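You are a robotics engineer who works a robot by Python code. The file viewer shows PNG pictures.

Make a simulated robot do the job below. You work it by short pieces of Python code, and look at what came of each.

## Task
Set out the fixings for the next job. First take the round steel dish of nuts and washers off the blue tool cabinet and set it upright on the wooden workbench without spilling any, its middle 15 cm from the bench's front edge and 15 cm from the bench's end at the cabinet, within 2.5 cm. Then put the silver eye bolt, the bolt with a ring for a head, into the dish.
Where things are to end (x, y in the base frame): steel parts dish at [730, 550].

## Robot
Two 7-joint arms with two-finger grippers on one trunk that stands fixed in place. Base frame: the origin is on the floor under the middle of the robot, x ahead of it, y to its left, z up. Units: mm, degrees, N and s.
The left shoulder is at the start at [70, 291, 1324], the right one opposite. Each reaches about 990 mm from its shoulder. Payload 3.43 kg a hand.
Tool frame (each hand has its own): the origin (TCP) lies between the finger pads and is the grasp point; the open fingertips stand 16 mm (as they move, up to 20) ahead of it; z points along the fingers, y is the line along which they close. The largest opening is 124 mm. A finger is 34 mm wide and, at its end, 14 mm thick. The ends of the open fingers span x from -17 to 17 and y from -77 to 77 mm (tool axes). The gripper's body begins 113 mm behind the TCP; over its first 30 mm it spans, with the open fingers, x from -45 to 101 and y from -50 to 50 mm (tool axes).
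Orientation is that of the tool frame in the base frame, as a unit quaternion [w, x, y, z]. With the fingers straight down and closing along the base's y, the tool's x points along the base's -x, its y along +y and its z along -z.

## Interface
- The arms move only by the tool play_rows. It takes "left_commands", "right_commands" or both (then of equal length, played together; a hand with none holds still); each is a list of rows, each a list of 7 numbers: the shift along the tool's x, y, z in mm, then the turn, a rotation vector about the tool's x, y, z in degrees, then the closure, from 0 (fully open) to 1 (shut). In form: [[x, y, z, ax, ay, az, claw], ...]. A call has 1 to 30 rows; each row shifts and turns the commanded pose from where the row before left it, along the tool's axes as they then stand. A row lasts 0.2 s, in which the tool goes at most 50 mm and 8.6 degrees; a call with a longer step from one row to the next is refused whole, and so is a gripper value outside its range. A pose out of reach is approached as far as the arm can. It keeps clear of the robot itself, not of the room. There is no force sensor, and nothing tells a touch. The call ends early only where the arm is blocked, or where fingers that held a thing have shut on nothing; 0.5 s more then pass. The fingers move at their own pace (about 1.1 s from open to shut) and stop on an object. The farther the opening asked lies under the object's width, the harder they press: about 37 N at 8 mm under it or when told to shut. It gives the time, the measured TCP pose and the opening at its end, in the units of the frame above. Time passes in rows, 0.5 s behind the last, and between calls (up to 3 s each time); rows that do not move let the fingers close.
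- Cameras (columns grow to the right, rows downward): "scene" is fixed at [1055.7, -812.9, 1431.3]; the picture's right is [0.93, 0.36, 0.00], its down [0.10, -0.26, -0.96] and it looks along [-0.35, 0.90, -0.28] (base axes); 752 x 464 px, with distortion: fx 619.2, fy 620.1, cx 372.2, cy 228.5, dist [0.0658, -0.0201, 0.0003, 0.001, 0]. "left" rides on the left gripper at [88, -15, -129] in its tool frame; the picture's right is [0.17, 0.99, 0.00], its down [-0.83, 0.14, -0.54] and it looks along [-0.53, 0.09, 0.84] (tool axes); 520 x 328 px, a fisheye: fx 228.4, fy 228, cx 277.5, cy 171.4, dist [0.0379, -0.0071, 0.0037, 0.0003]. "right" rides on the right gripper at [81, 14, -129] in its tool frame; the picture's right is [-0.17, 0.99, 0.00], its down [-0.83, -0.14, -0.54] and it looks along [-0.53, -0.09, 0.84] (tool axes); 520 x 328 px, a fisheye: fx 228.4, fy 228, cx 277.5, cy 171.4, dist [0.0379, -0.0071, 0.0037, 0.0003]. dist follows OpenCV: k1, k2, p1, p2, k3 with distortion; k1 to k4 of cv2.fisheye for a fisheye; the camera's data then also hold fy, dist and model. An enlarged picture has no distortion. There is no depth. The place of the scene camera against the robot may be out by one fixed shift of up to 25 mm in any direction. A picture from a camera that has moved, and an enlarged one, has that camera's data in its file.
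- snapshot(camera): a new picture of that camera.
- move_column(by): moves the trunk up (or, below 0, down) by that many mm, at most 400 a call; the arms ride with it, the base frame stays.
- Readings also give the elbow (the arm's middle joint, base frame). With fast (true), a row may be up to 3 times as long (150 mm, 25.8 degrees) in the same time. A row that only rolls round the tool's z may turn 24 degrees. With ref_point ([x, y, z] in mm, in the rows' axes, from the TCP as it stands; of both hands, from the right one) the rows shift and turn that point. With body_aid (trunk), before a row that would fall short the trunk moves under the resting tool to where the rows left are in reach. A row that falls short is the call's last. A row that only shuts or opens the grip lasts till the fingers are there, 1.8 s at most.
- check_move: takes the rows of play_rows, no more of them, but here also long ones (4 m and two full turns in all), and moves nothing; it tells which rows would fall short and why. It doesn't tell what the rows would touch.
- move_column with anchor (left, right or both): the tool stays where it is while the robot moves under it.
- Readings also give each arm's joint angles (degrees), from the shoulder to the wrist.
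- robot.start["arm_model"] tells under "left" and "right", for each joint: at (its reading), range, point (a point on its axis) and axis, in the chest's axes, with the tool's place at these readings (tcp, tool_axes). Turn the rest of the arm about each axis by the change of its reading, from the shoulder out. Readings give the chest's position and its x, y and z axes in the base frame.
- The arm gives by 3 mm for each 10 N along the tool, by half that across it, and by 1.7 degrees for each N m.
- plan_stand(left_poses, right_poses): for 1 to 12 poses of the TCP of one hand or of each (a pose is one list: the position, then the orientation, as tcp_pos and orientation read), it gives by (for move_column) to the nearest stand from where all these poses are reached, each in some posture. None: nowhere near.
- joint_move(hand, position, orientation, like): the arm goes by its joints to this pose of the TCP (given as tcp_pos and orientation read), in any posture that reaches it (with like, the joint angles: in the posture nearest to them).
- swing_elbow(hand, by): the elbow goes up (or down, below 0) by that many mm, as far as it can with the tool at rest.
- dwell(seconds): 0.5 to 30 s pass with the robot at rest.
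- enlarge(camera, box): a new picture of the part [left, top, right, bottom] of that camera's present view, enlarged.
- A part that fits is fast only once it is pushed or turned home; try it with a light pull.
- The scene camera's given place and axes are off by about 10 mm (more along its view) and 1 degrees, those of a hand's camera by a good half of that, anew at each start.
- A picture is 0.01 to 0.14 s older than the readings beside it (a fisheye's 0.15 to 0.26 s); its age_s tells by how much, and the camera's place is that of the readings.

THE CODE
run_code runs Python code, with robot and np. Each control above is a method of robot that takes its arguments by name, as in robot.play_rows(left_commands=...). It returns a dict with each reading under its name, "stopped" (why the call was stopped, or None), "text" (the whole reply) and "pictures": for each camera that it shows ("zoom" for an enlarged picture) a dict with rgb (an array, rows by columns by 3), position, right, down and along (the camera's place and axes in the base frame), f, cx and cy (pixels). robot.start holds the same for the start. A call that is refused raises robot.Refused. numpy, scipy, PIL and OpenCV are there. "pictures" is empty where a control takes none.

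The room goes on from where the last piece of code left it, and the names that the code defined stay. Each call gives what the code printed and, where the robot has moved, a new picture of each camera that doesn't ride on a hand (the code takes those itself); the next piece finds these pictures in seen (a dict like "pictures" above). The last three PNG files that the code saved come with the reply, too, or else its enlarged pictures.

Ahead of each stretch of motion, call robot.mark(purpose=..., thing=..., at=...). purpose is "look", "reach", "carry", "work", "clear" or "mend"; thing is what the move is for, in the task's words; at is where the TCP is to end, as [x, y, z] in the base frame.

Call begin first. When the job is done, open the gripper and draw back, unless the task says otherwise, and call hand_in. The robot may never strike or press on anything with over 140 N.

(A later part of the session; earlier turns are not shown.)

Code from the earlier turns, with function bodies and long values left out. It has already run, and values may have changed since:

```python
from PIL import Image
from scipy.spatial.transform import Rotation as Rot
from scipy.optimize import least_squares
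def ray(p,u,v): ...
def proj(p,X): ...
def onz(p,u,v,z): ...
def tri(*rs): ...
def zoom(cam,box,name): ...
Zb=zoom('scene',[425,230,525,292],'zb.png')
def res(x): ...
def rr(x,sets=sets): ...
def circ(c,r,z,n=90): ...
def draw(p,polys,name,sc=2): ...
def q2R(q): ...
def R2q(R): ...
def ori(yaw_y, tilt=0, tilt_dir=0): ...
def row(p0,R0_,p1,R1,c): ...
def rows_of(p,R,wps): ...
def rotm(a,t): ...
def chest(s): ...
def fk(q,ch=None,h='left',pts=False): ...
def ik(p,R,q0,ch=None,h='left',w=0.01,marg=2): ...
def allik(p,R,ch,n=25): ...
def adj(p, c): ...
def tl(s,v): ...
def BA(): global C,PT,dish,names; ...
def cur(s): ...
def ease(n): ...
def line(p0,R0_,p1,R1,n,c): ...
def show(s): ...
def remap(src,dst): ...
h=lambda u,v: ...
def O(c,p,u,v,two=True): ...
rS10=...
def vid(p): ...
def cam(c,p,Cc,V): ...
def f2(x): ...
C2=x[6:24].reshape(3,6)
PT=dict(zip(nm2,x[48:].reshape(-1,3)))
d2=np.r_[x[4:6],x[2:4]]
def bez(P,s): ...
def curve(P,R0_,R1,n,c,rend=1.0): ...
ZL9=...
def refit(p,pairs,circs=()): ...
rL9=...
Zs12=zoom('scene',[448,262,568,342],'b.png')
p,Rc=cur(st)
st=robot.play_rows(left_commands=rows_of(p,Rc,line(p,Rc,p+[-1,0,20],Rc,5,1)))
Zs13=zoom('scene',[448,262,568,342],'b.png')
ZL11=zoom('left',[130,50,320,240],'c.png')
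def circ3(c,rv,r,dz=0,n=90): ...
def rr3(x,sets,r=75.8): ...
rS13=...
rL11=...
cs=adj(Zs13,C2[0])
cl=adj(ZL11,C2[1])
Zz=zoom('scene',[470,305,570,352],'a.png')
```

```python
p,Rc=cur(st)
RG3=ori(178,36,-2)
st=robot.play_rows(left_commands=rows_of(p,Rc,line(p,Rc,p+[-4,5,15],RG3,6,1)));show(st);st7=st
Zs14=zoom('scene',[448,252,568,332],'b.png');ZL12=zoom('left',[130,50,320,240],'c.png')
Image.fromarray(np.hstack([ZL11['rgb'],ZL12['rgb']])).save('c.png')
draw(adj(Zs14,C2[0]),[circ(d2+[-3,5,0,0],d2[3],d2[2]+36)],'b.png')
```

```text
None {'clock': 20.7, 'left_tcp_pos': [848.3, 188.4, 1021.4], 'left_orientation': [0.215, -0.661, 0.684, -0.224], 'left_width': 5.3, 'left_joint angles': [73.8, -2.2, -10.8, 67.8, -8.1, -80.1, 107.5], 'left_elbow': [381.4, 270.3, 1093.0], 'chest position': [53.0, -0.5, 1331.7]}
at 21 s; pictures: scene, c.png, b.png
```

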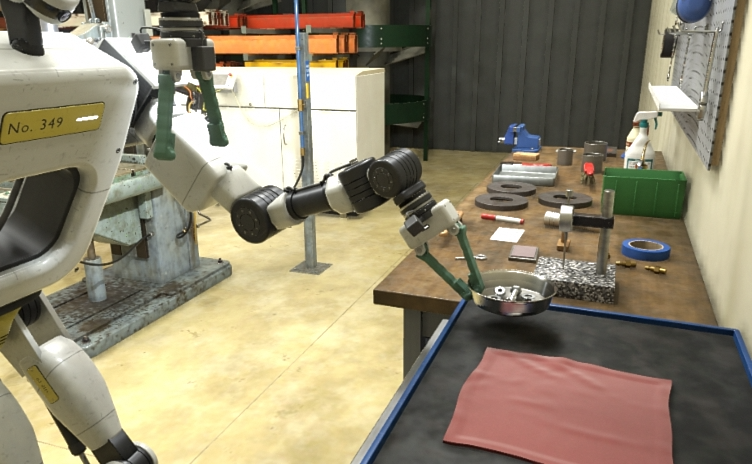

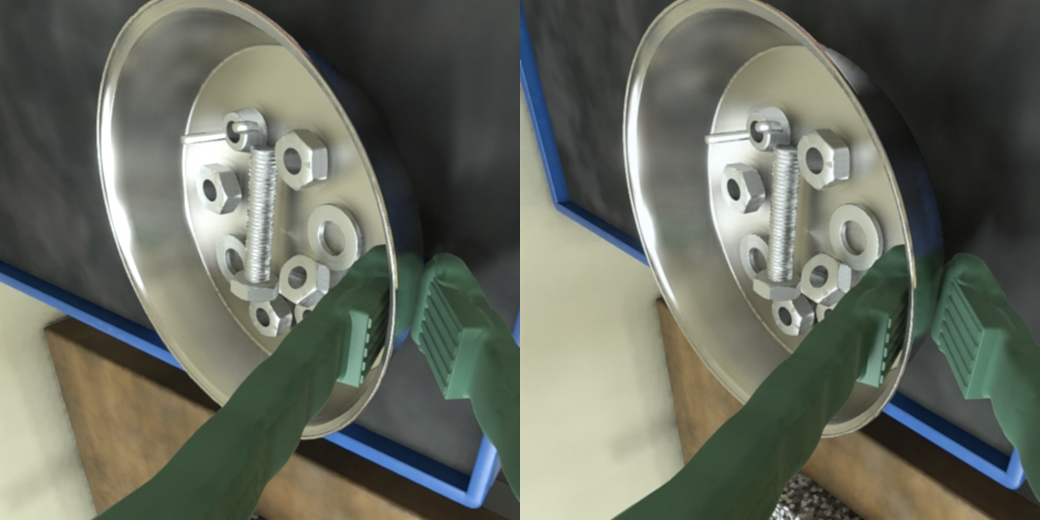

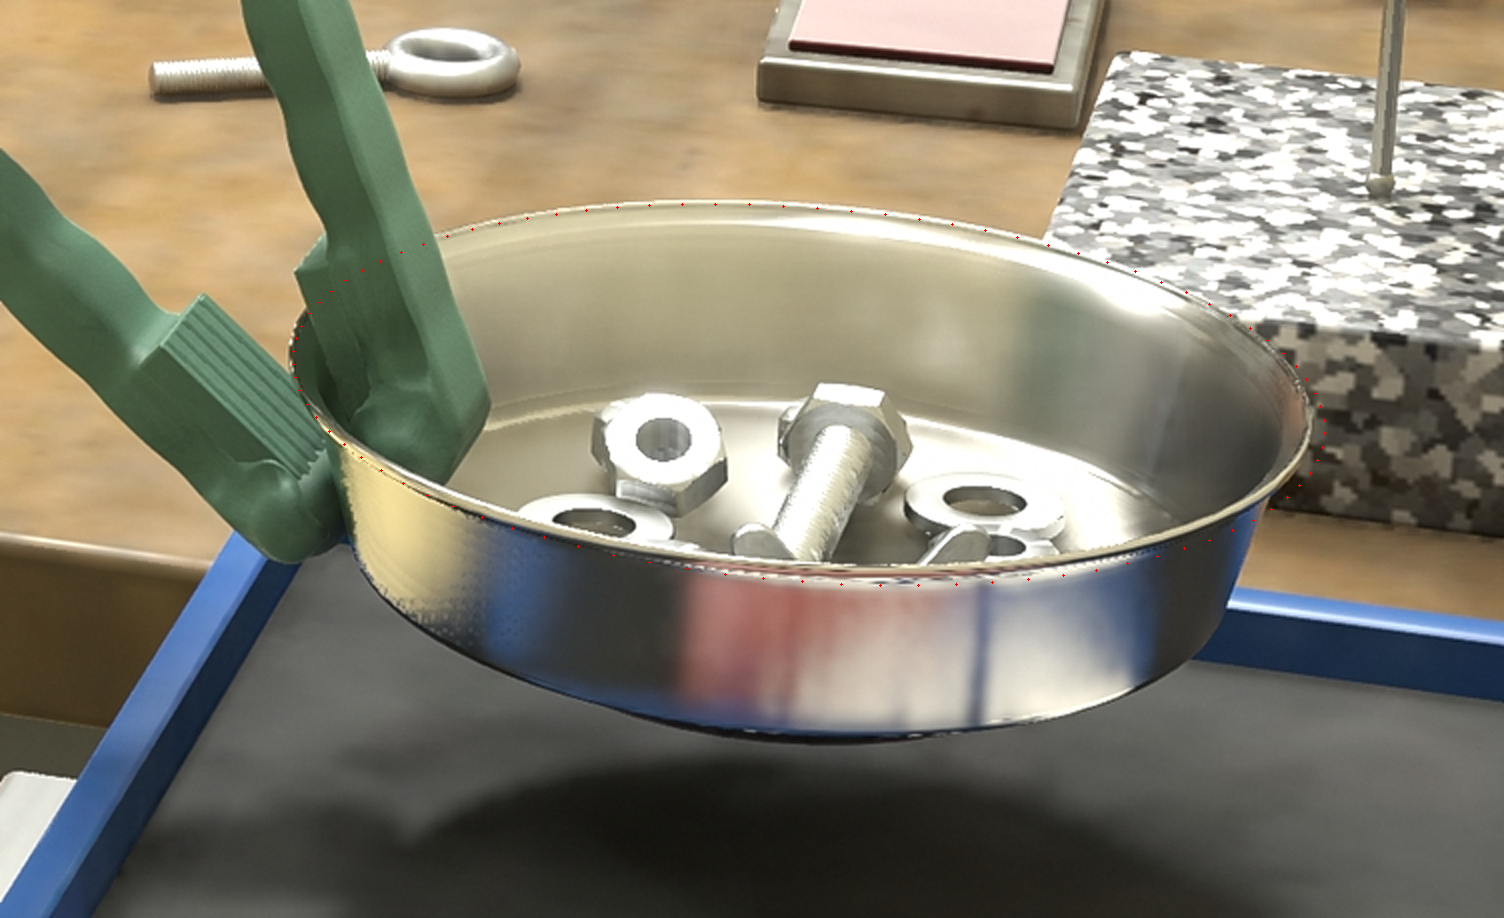

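```python
p,Rc=cur(st)
RP=ori(198,36.5,18);hd=np.array([np.cos(np.radians(18)),np.sin(np.radians(18)),0])
PL=np.array([730,551,922.])-72.5*hd
wp=curve([p,[790,300,1030],[668,515,1030],PL+[0,0,13]],Rc,RP,21,1)
print([w[0].round(0).tolist() for w in wp])
rws=rows_of(p,Rc,wp);ck=robot.check_move(left_commands=rws)['text'];print(ck)
if 'every row' in ck:
    robot.mark(purpose='carry',thing='steel dish of nuts and washers',at=[float(v) for v in PL.round(0)])
    st=robot.play_rows(left_commands=rws);show(st);st8=st
    Zs15=zoom('scene',[405,215,525,305],'a.png');ZL13=zoom('left',[130,50,320,240],'c.png');L2=robot.snapshot(camera='left')['pictures']['left']
    Image.fromarray(np.hstack([ZL12['rgb'],ZL13['rgb']])).save('c.png')
    draw(adj(Zs15,C2[0]),[circ([730,551],75.8,949)],'a.png')
    draw(adj(L2,C2[1]),[circ([730,551],75.8,949),[PT[k] for k in ('ring','tip','p1','p2','p3','p4','bc','g2')]],'b.png')
```

```text
[[847.0, 191.0, 1022.0], [844.0, 197.0, 1022.0], [838.0, 208.0, 1023.0], [830.0, 223.0, 1024.0], [820.0, 242.0, 1024.0], [808.0, 265.0, 1025.0], [793.0, 291.0, 1025.0], [777.0, 319.0, 1024.0], [761.0, 350.0, 1022.0], [744.0, 380.0, 1019.0], [727.0, 410.0, 1015.0], [712.0, 438.0, 1008.0], [698.0, 462.0, 1000.0], [687.0, 483.0, 991.0], [677.0, 499.0, 981.0], [671.0, 511.0, 970.0], [666.0, 520.0, 960.0], [663.0, 525.0, 950.0], [662.0, 527.0, 942.0], [661.0, 528.0, 937.0], [661.0, 529.0, 935.0]]
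every row is in reach
None {'clock': 25.4, 'left_tcp_pos': [661.2, 528.2, 936.7], 'left_orientation': [-0.253, 0.769, -0.558, 0.184], 'left_width': 5.3, 'left_joint angles': [46.4, 4.9, 26.2, 99.5, -7.5, -84.7, 87.8], 'left_elbow': [235.3, 337.4, 975.9], 'chest position': [52.9, -0.4, 1331.7]}
at 25 s; pictures: scene, c.png, a.png, b.png
```

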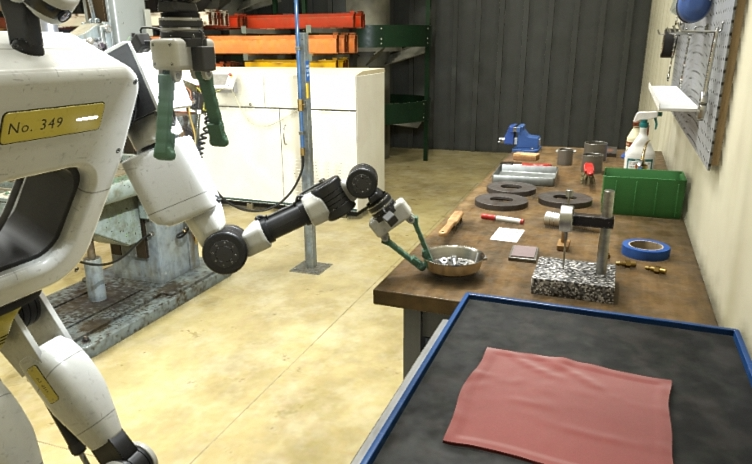

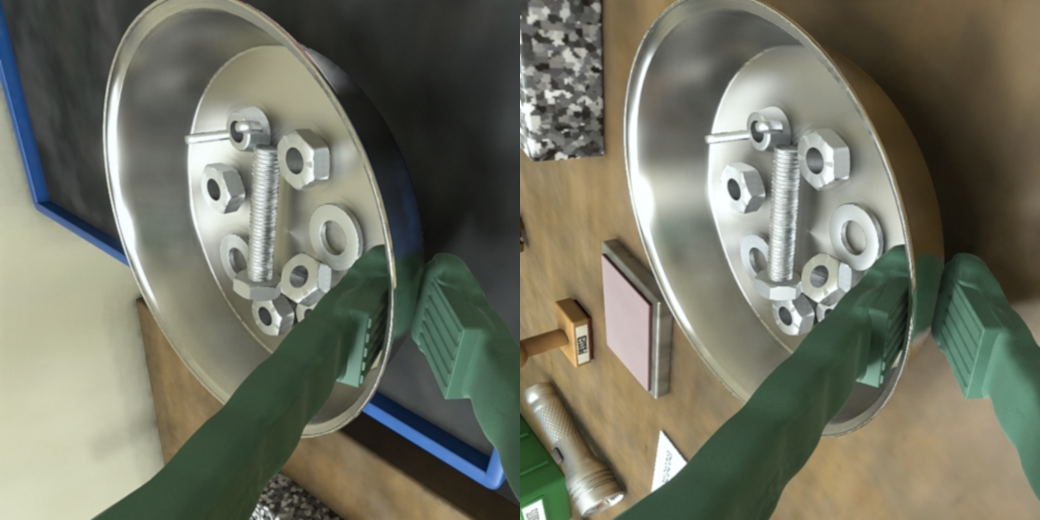

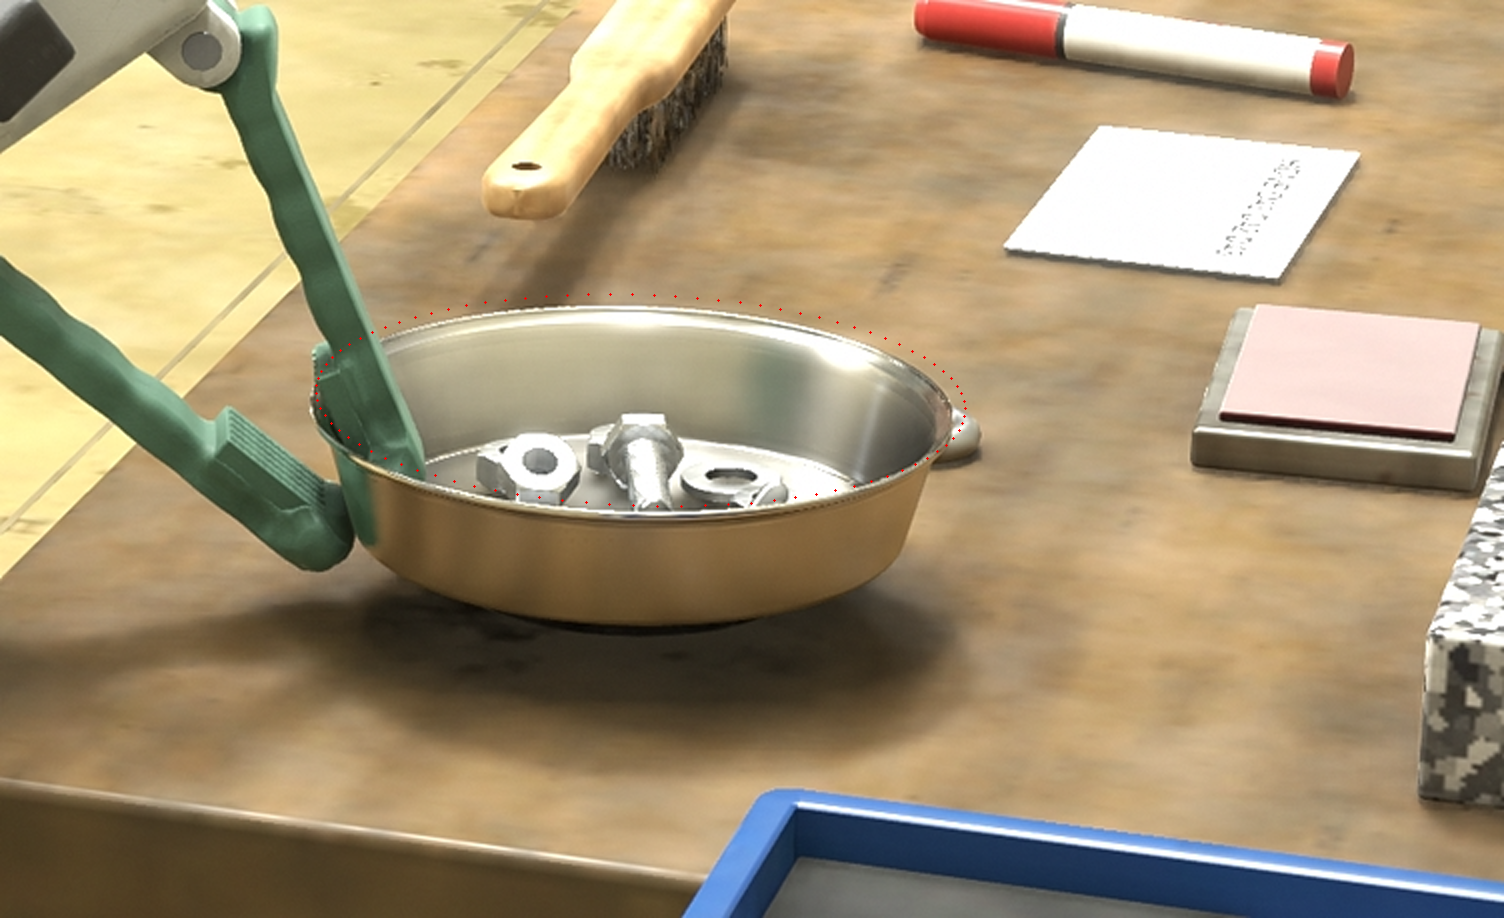

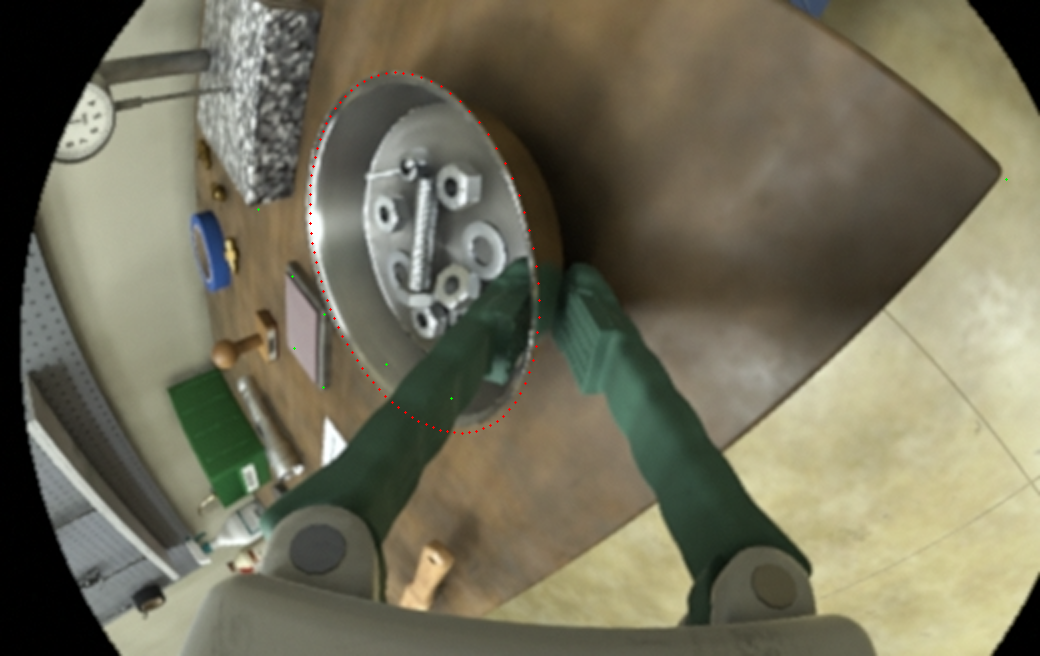

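```python
rS15=[h(*a) for a in [(310,405),(400,338),(500,314),(620,305),(740,314),(850,342),(920,378),(952,420),(940,452),(880,486),(780,510),(660,520),(540,515),(440,497),(360,466),(322,437)]]
cs=adj(Zs15,C2[0])
for yy in (547,550,553): print(yy,least_squares(lambda y:rr3(np.array([y[0],yy,y[1],y[2],y[3]]),[(cs,rS15,1)]),[730,947,0,0]).x.round(1))
p,Rc=cur(st)
st=robot.play_rows(left_commands=rows_of(p,Rc,line(p,Rc,p+[1.5,1,-12.5],Rc,5,1)));show(st);st9=st
Zs16=zoom('scene',[405,215,525,305],'a.png');ZL14=zoom('left',[130,50,320,240],'c.png')
Image.fromarray(np.hstack([ZL13['rgb'],ZL14['rgb']])).save('c.png')
draw(adj(Zs16,C2[0]),[circ([730,551],75.8,935)],'a.png')
```

```text
547 [ 7.286e+02  9.467e+02  2.000e-01 -7.000e-01]
550 [ 7.279e+02  9.457e+02  2.000e-01 -7.000e-01]
553 [ 7.272e+02  9.446e+02  3.000e-01 -7.000e-01]
None {'clock': 26.7, 'left_tcp_pos': [661.6, 528.9, 925.4], 'left_orientation': [-0.255, 0.769, -0.556, 0.184], 'left_width': 5.3, 'left_joint angles': [45.7, 5.8, 27.0, 98.3, -15.2, -82.8, 95.1], 'left_elbow': [228.0, 342.1, 977.5], 'chest position': [52.5, -0.8, 1331.3]}
at 27 s; pictures: scene, c.png, a.png
```

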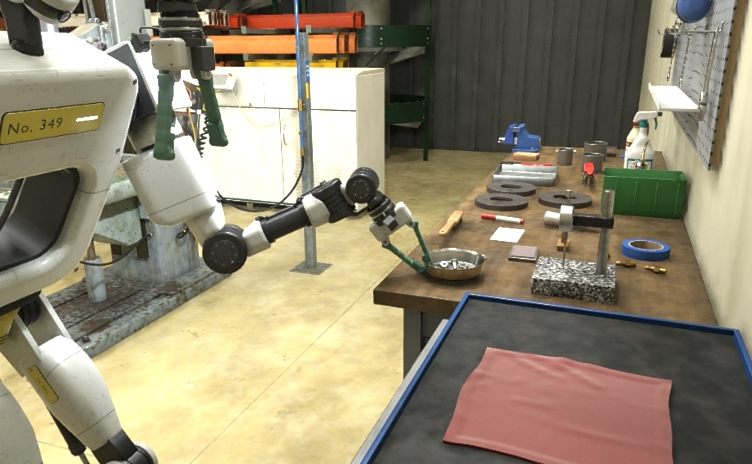

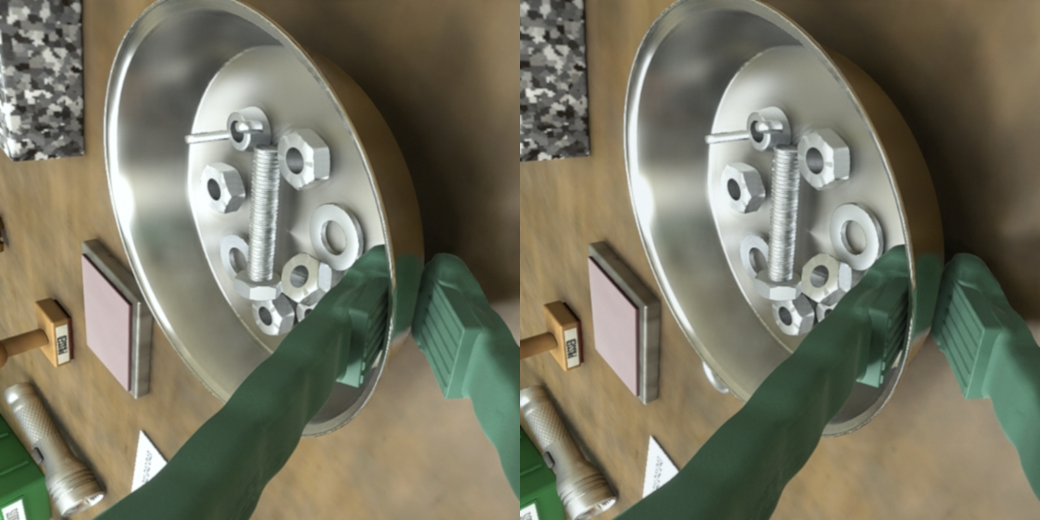

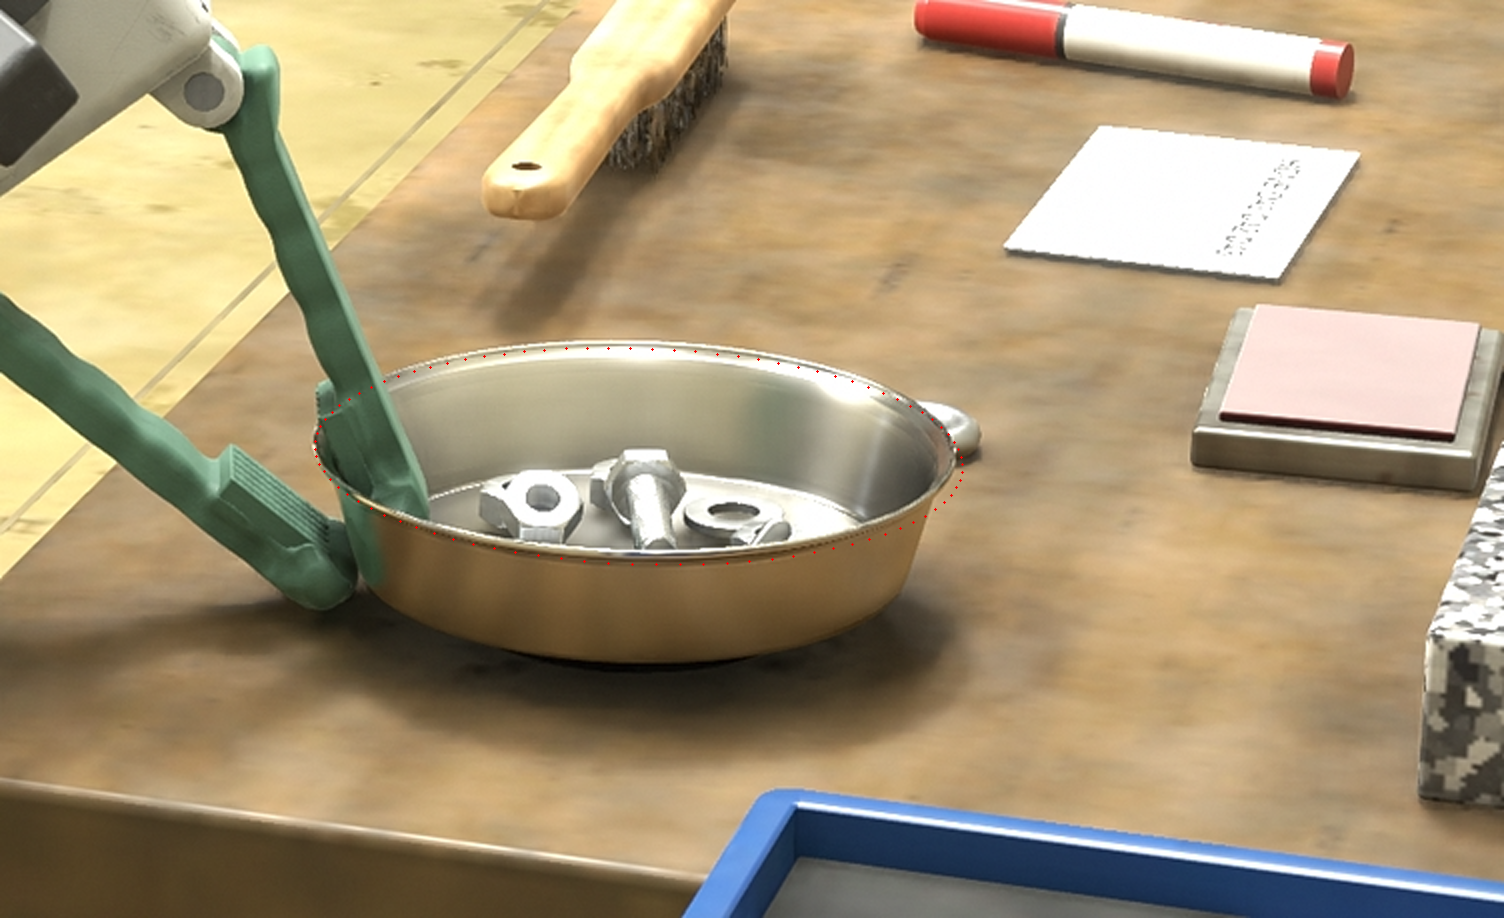

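```python
p,Rc=cur(st)
out=p+54*(np.array([0,0,1.])*np.cos(np.radians(24))-hd*np.sin(np.radians(24)))
robot.mark(purpose='clear',thing='steel dish of nuts and washers',at=[float(v) for v in out.round(0)])
rws=[[0,0,0,0,0,0,0.86]]+rows_of(p,Rc,line(p,Rc,out,Rc,6,0.86))
st=robot.play_rows(left_commands=rws);show(st);st10=st
Zs17=zoom('scene',[405,215,525,305],'a.png');L3=robot.snapshot(camera='left')['pictures']['left'];ZL15=zoom('left',[150,40,330,230],'c.png')
draw(adj(Zs17,C2[0]),[circ([730,551],75.8,935)],'a.png')
draw(adj(L3,C2[1]),[circ([730,551],75.8,936),[PT[k] for k in ('ring','tip','p1','p2','p3','p4','bc','g2')]],'b.png')
draw(adj(ZL15,C2[1]),[circ([730,551],75.8,936)],'c.png')
p,Rc=cur(st)
for tilt in (10,12,13,14,15):
    RB=ori(119.3,tilt,29.3);GB=np.array([739.,675,910])
    print(tilt,robot.check_move(left_commands=rows_of(p,Rc,[(GB-65*RB.apply([0,0,1]),RB,.8),(GB,RB,.8)]))['text'],ik(GB,RB,np.array([80,26,16,36,-5,-80,4.]))[0].round(0))
```

```text
None {'clock': 28.8, 'left_tcp_pos': [643.9, 522.7, 970.1], 'left_orientation': [-0.256, 0.768, -0.557, 0.185], 'left_width': 16.8, 'left_joint angles': [47.4, 3.5, 29.1, 105.8, -15.6, -90.9, 92.8], 'left_elbow': [241.8, 328.4, 979.7], 'chest position': [52.7, -0.6, 1331.2]}
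10 left hand would fall short: row 2 (row 2: the arm is stretched; short by 8.0 mm and 0.0 degrees; the last pose is in reach with the trunk moved by -50.0 mm; with body_aid the robot looks for a place from which the rows are in reach) [ 94.  28.  10.  10.   0. -71.  -1.]
12 every row is in reach [ 90.  28.  12.  17.  -1. -73.   1.]
13 every row is in reach [ 87.  27.  14.  24.  -0. -76.  -0.]
14 every row is in reach [ 84.  27.  15.  28.  -2. -77.   1.]
15 every row is in reach [ 82.  26.  15.  31.  -4. -77.   3.]
at 29 s; pictures: scene, a.png, b.png, c.png
```

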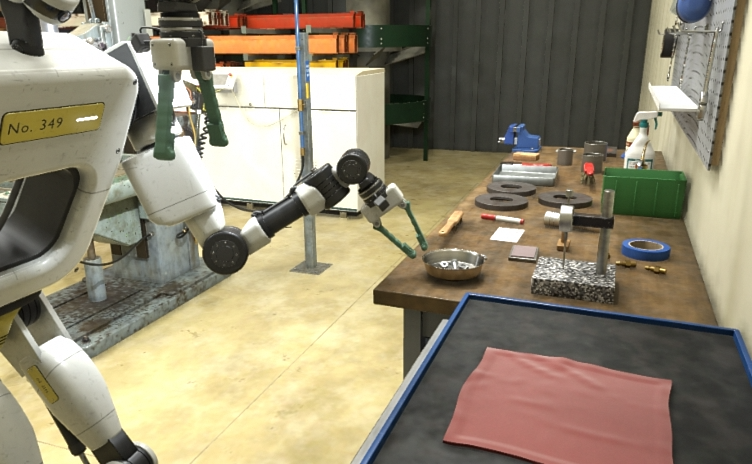

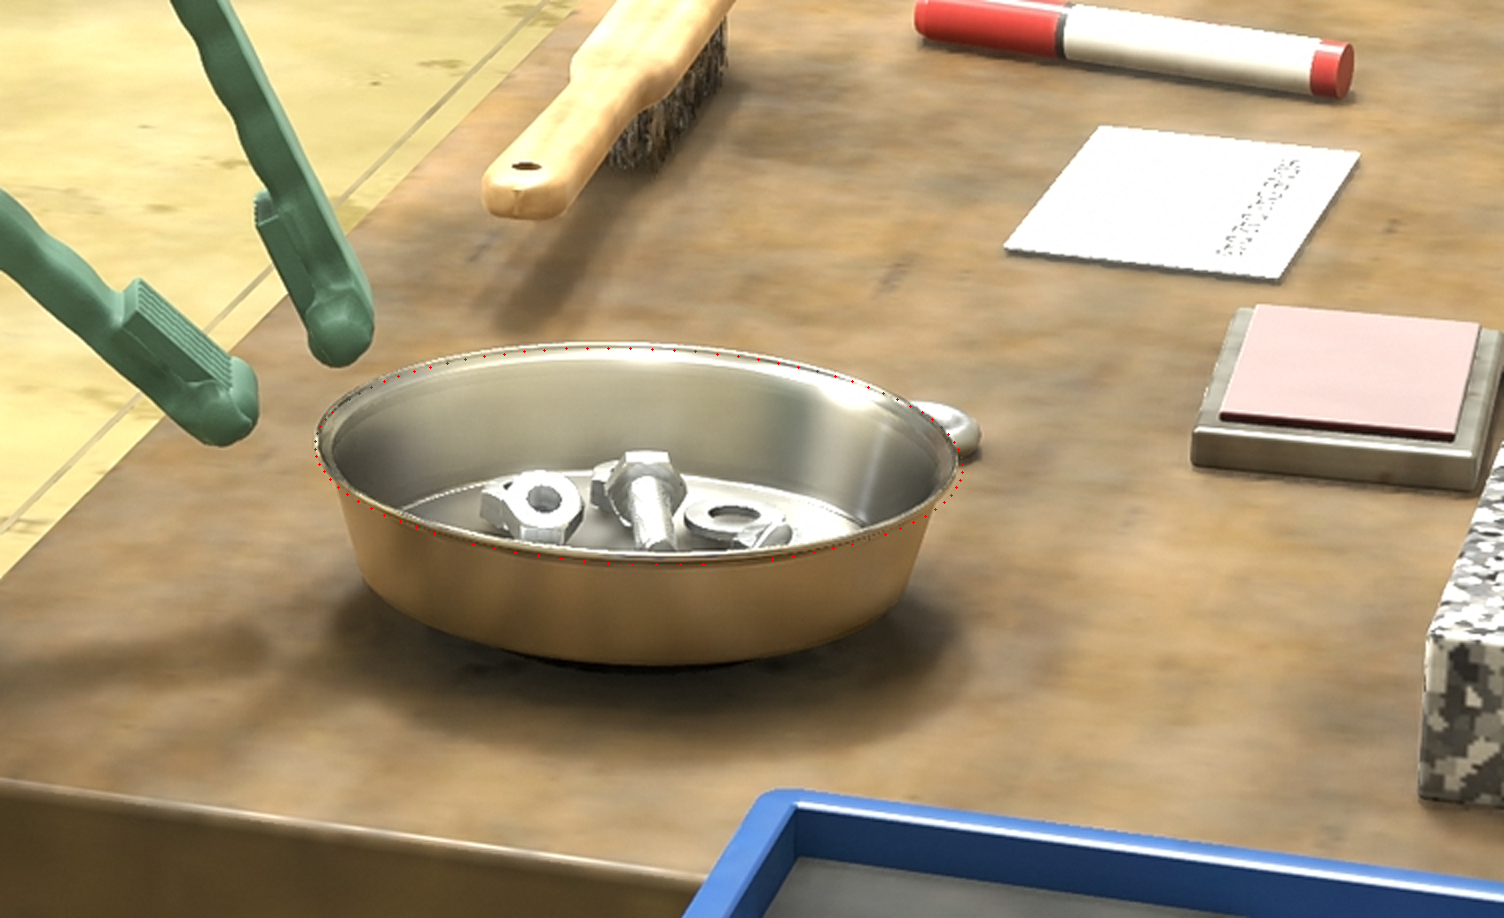

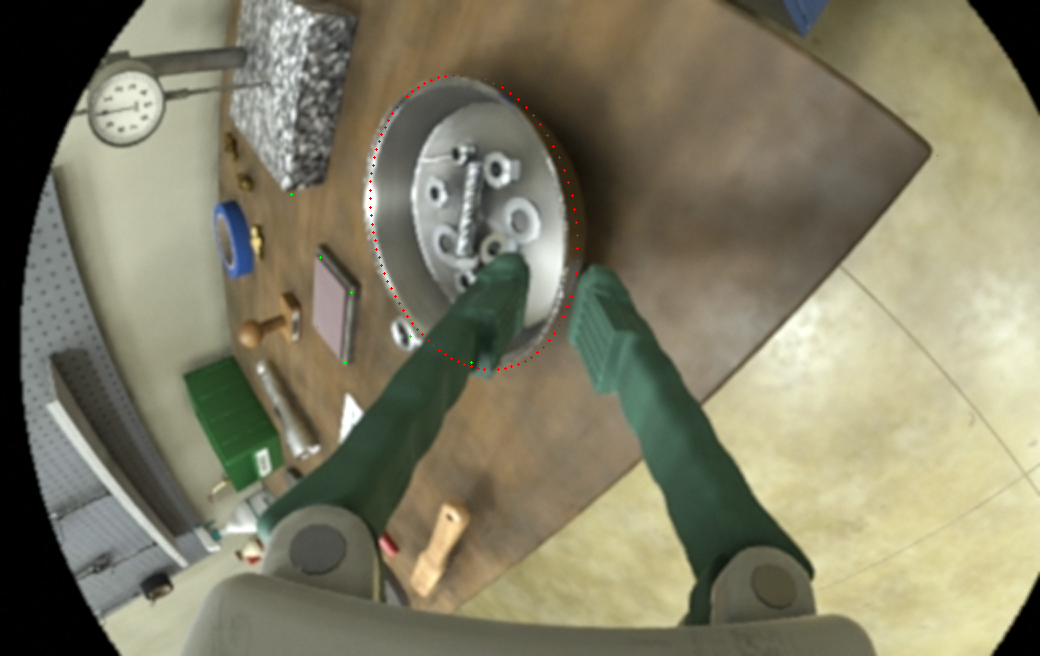

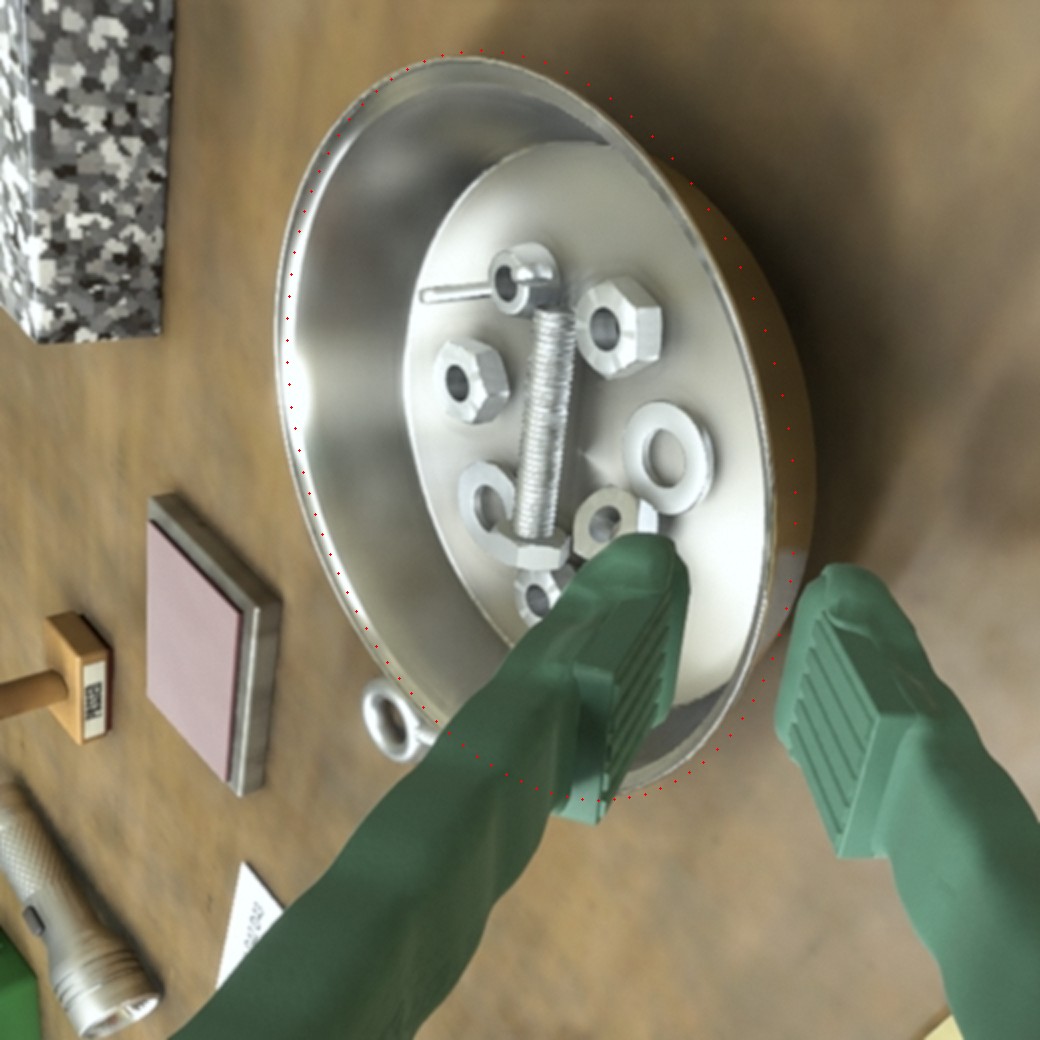

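```python
p,Rc=cur(st)
RB=ori(119.3,13.5,29.3);GB=np.array([740.,675,912])
preB=GB-40*RB.apply([0,0,1])
wp=curve([p,[655,570,992],[715,660,1000],preB],Rc,RB,16,0.79)
rws=rows_of(p,Rc,wp);print(np.abs(np.array(rws)).max(0).round(1));ck=robot.check_move(left_commands=rws)['text'];print(ck)
if 'every row' in ck:
    robot.mark(purpose='reach',thing='silver eye bolt',at=[float(v) for v in GB])
    st=robot.play_rows(left_commands=rws);show(st);st11=st
    Zs18=zoom('scene',[415,205,515,285],'a.png');L4=robot.snapshot(camera='left')['pictures']['left'];ZL16=zoom('left',[190,60,350,220],'c.png')
    w=st['left_width']/2+7.3
    sp=[tl(st,[x,y,13.5]) for x in (-10,10) for y in (-w,w)]
    draw(adj(Zs18,C2[0]),[sp],'a.png')
    draw(adj(L4,C2[1]),[circ([730,551],75.8,936),[PT[k] for k in ('ring','tip','p1','p2','p3','p4','bc','g2')]],'b.png')
    draw(adj(ZL16,C2[1]),[[PT[k] for k in ('ring','tip')],circ(PT['ring'],15.3,PT['ring'][2],30),sp],'c.png')
```

```text
[18.4  7.6  8.9  2.   1.3  7.3  0.8]
every row is in reach
None {'clock': 32.4, 'left_tcp_pos': [729.3, 669.8, 952.4], 'left_orientation': [0.111, -0.251, 0.961, 0.032], 'left_width': 26.0, 'left_joint angles': [84.6, 30.5, 12.6, 33.1, -32.8, -82.6, 30.1], 'left_elbow': [368.2, 493.1, 1184.6], 'chest position': [52.6, -0.6, 1331.3]}
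at 32 s; pictures: scene, a.png, b.png, c.png
```

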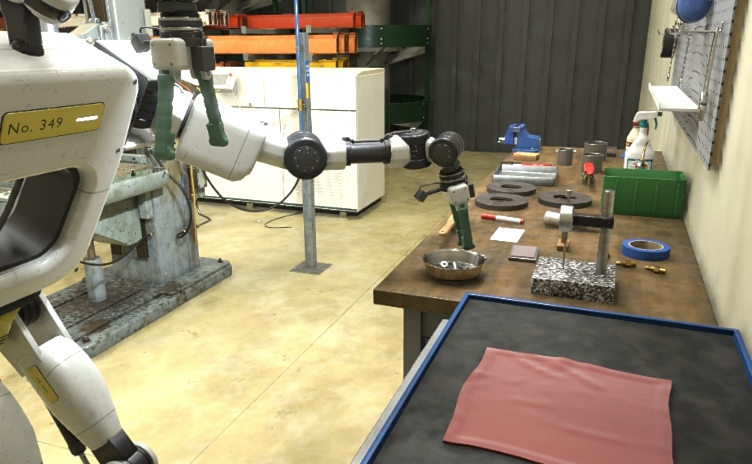

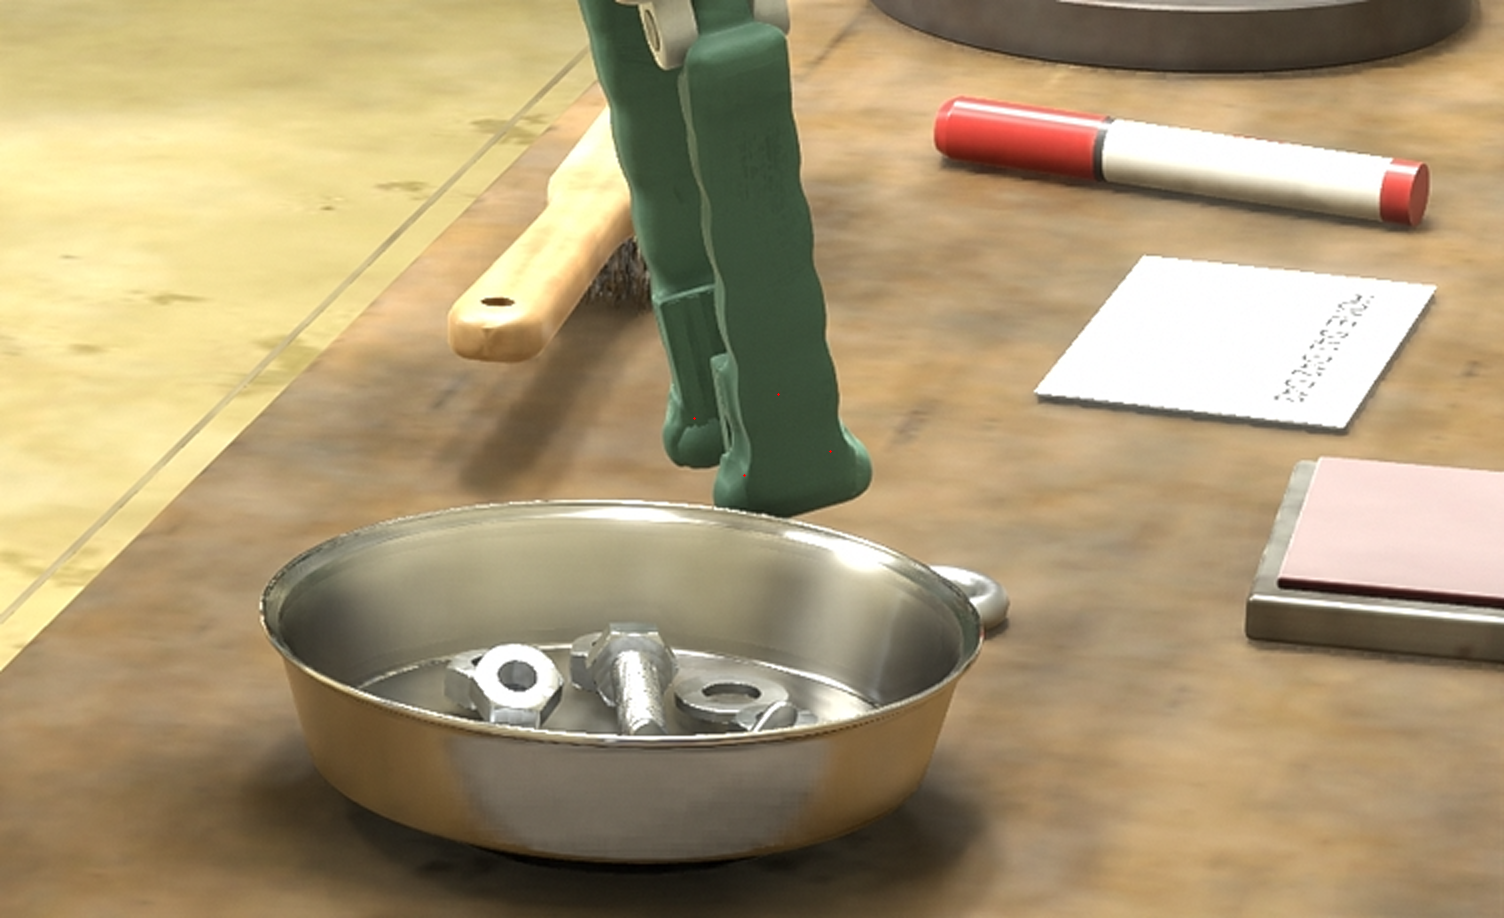

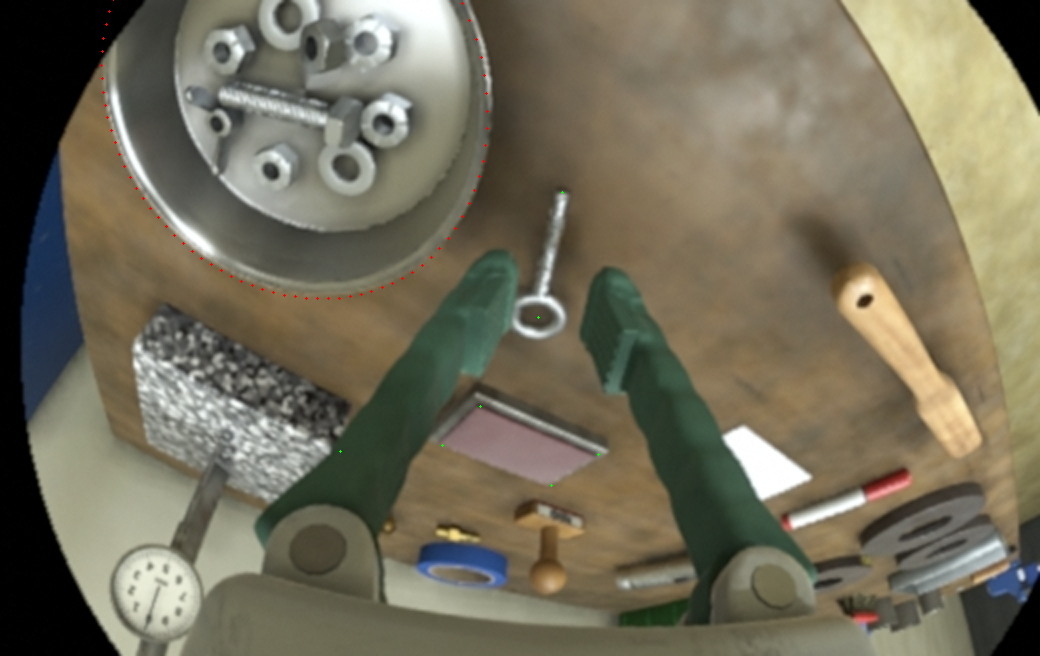

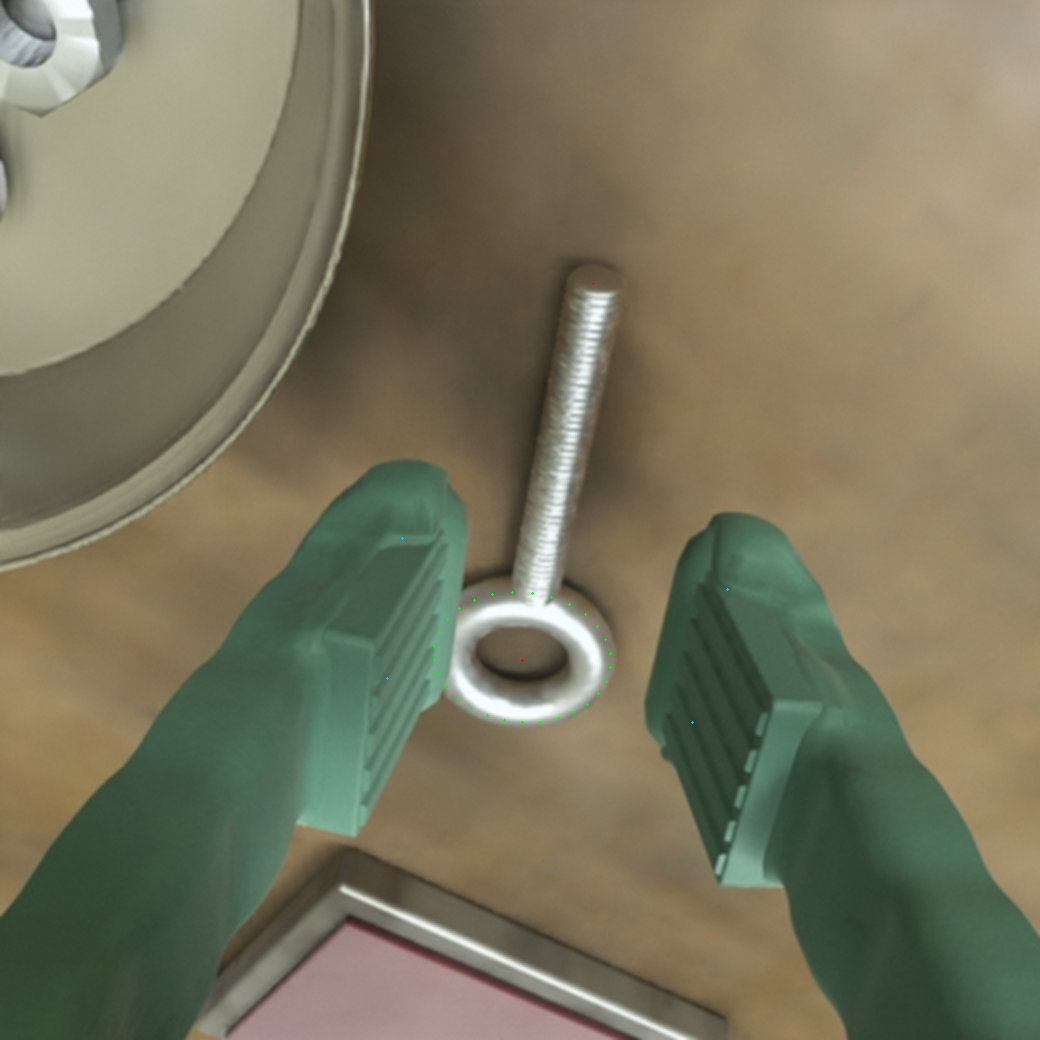

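```python
cs=adj(Zs18,C2[0])
cl=refit(adj(ZL16,C2[1]),[(PT['ring'],h(522,652)),(PT['tip'],h(595,280)),(PT['p1'],h(348,924))])
for n,a,b in [('r',(660,302),(773,702)),('l',(712,358),(373,640)),('lsph',(742,490),(405,515)),('rsph',(690,440),(740,565))]:
    X,e=tri(ray(cs,*h(*a)),ray(cl,*h(*b)));print(n,X,e,q2R(st['left_orientation']).inv().apply(X-st['left_tcp_pos']).round(1))
print('ring',tri(ray(adj(Zb,C2[0]),425.5,202),ray(adj(ZL16,C2[1]),*h(522,652))),tri(ray(adj(ZL15,C2[1]),*h(393,719)),ray(adj(ZL16,C2[1]),*h(522,652))))
print('tip',tri(ray(adj(Zb,C2[0]),231,213),ray(adj(ZL16,C2[1]),*h(595,280))))
```

```text
[-0.65  0.45  1.55  0.13  0.17 -0.06] 4.3
r [705.8 681.3 965. ] [0.3, 0.3] [ 11.6  21.6 -15.6]
l [726.3 644.8 964.7] [0.2, 0.2] [ 11.6 -20.3 -15.5]
lsph [733.1 648.6 933.4] [0.0, 0.0] [ 11.2 -20.5  16.8]
rsph [712.8 685.9 931.6] [0.4, 0.4] [11.1 22.  18.9]
ring (array([770.3, 692. , 896.8]), [0.7, 0.7]) (array([770.2, 690.3, 900. ]), [2.5, 2.5])
tip (array([708.9, 658. , 897.3]), [0.2, 0.2])
at 32 s; pictures: none, as the robot has not moved
```

```python
p,Rc=cur(st)
rws=rows_of(p,Rc,line(p,Rc,p+[10.7,4.4,-35.7],RB,7,0.855))+[[0,0,0,0,0,0,1]]*2
ck=robot.check_move(left_commands=rws)['text'];print(ck)
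if 'every row' in ck:
    st=robot.play_rows(left_commands=rws);show(st);st12=st
    Zs19=zoom('scene',[415,205,515,285],'a.png');ZL17=zoom('left',[190,60,350,220],'c.png')
    draw(adj(Zs19,C2[0]),[],'a.png');draw(adj(ZL17,C2[1]),[[PT[k] for k in ('ring','tip')]],'c.png')
```

```text
every row is in reach
None {'clock': 35.2, 'left_tcp_pos': [740.1, 673.6, 917.8], 'left_orientation': [0.114, -0.252, 0.961, 0.03], 'left_width': 6.8, 'left_joint angles': [88.8, 30.7, 7.1, 20.4, -23.2, -72.8, 22.5], 'left_elbow': [377.5, 491.9, 1204.7], 'chest position': [51.1, 0.3, 1332.0]}
at 35 s; pictures: scene, a.png, c.png
```

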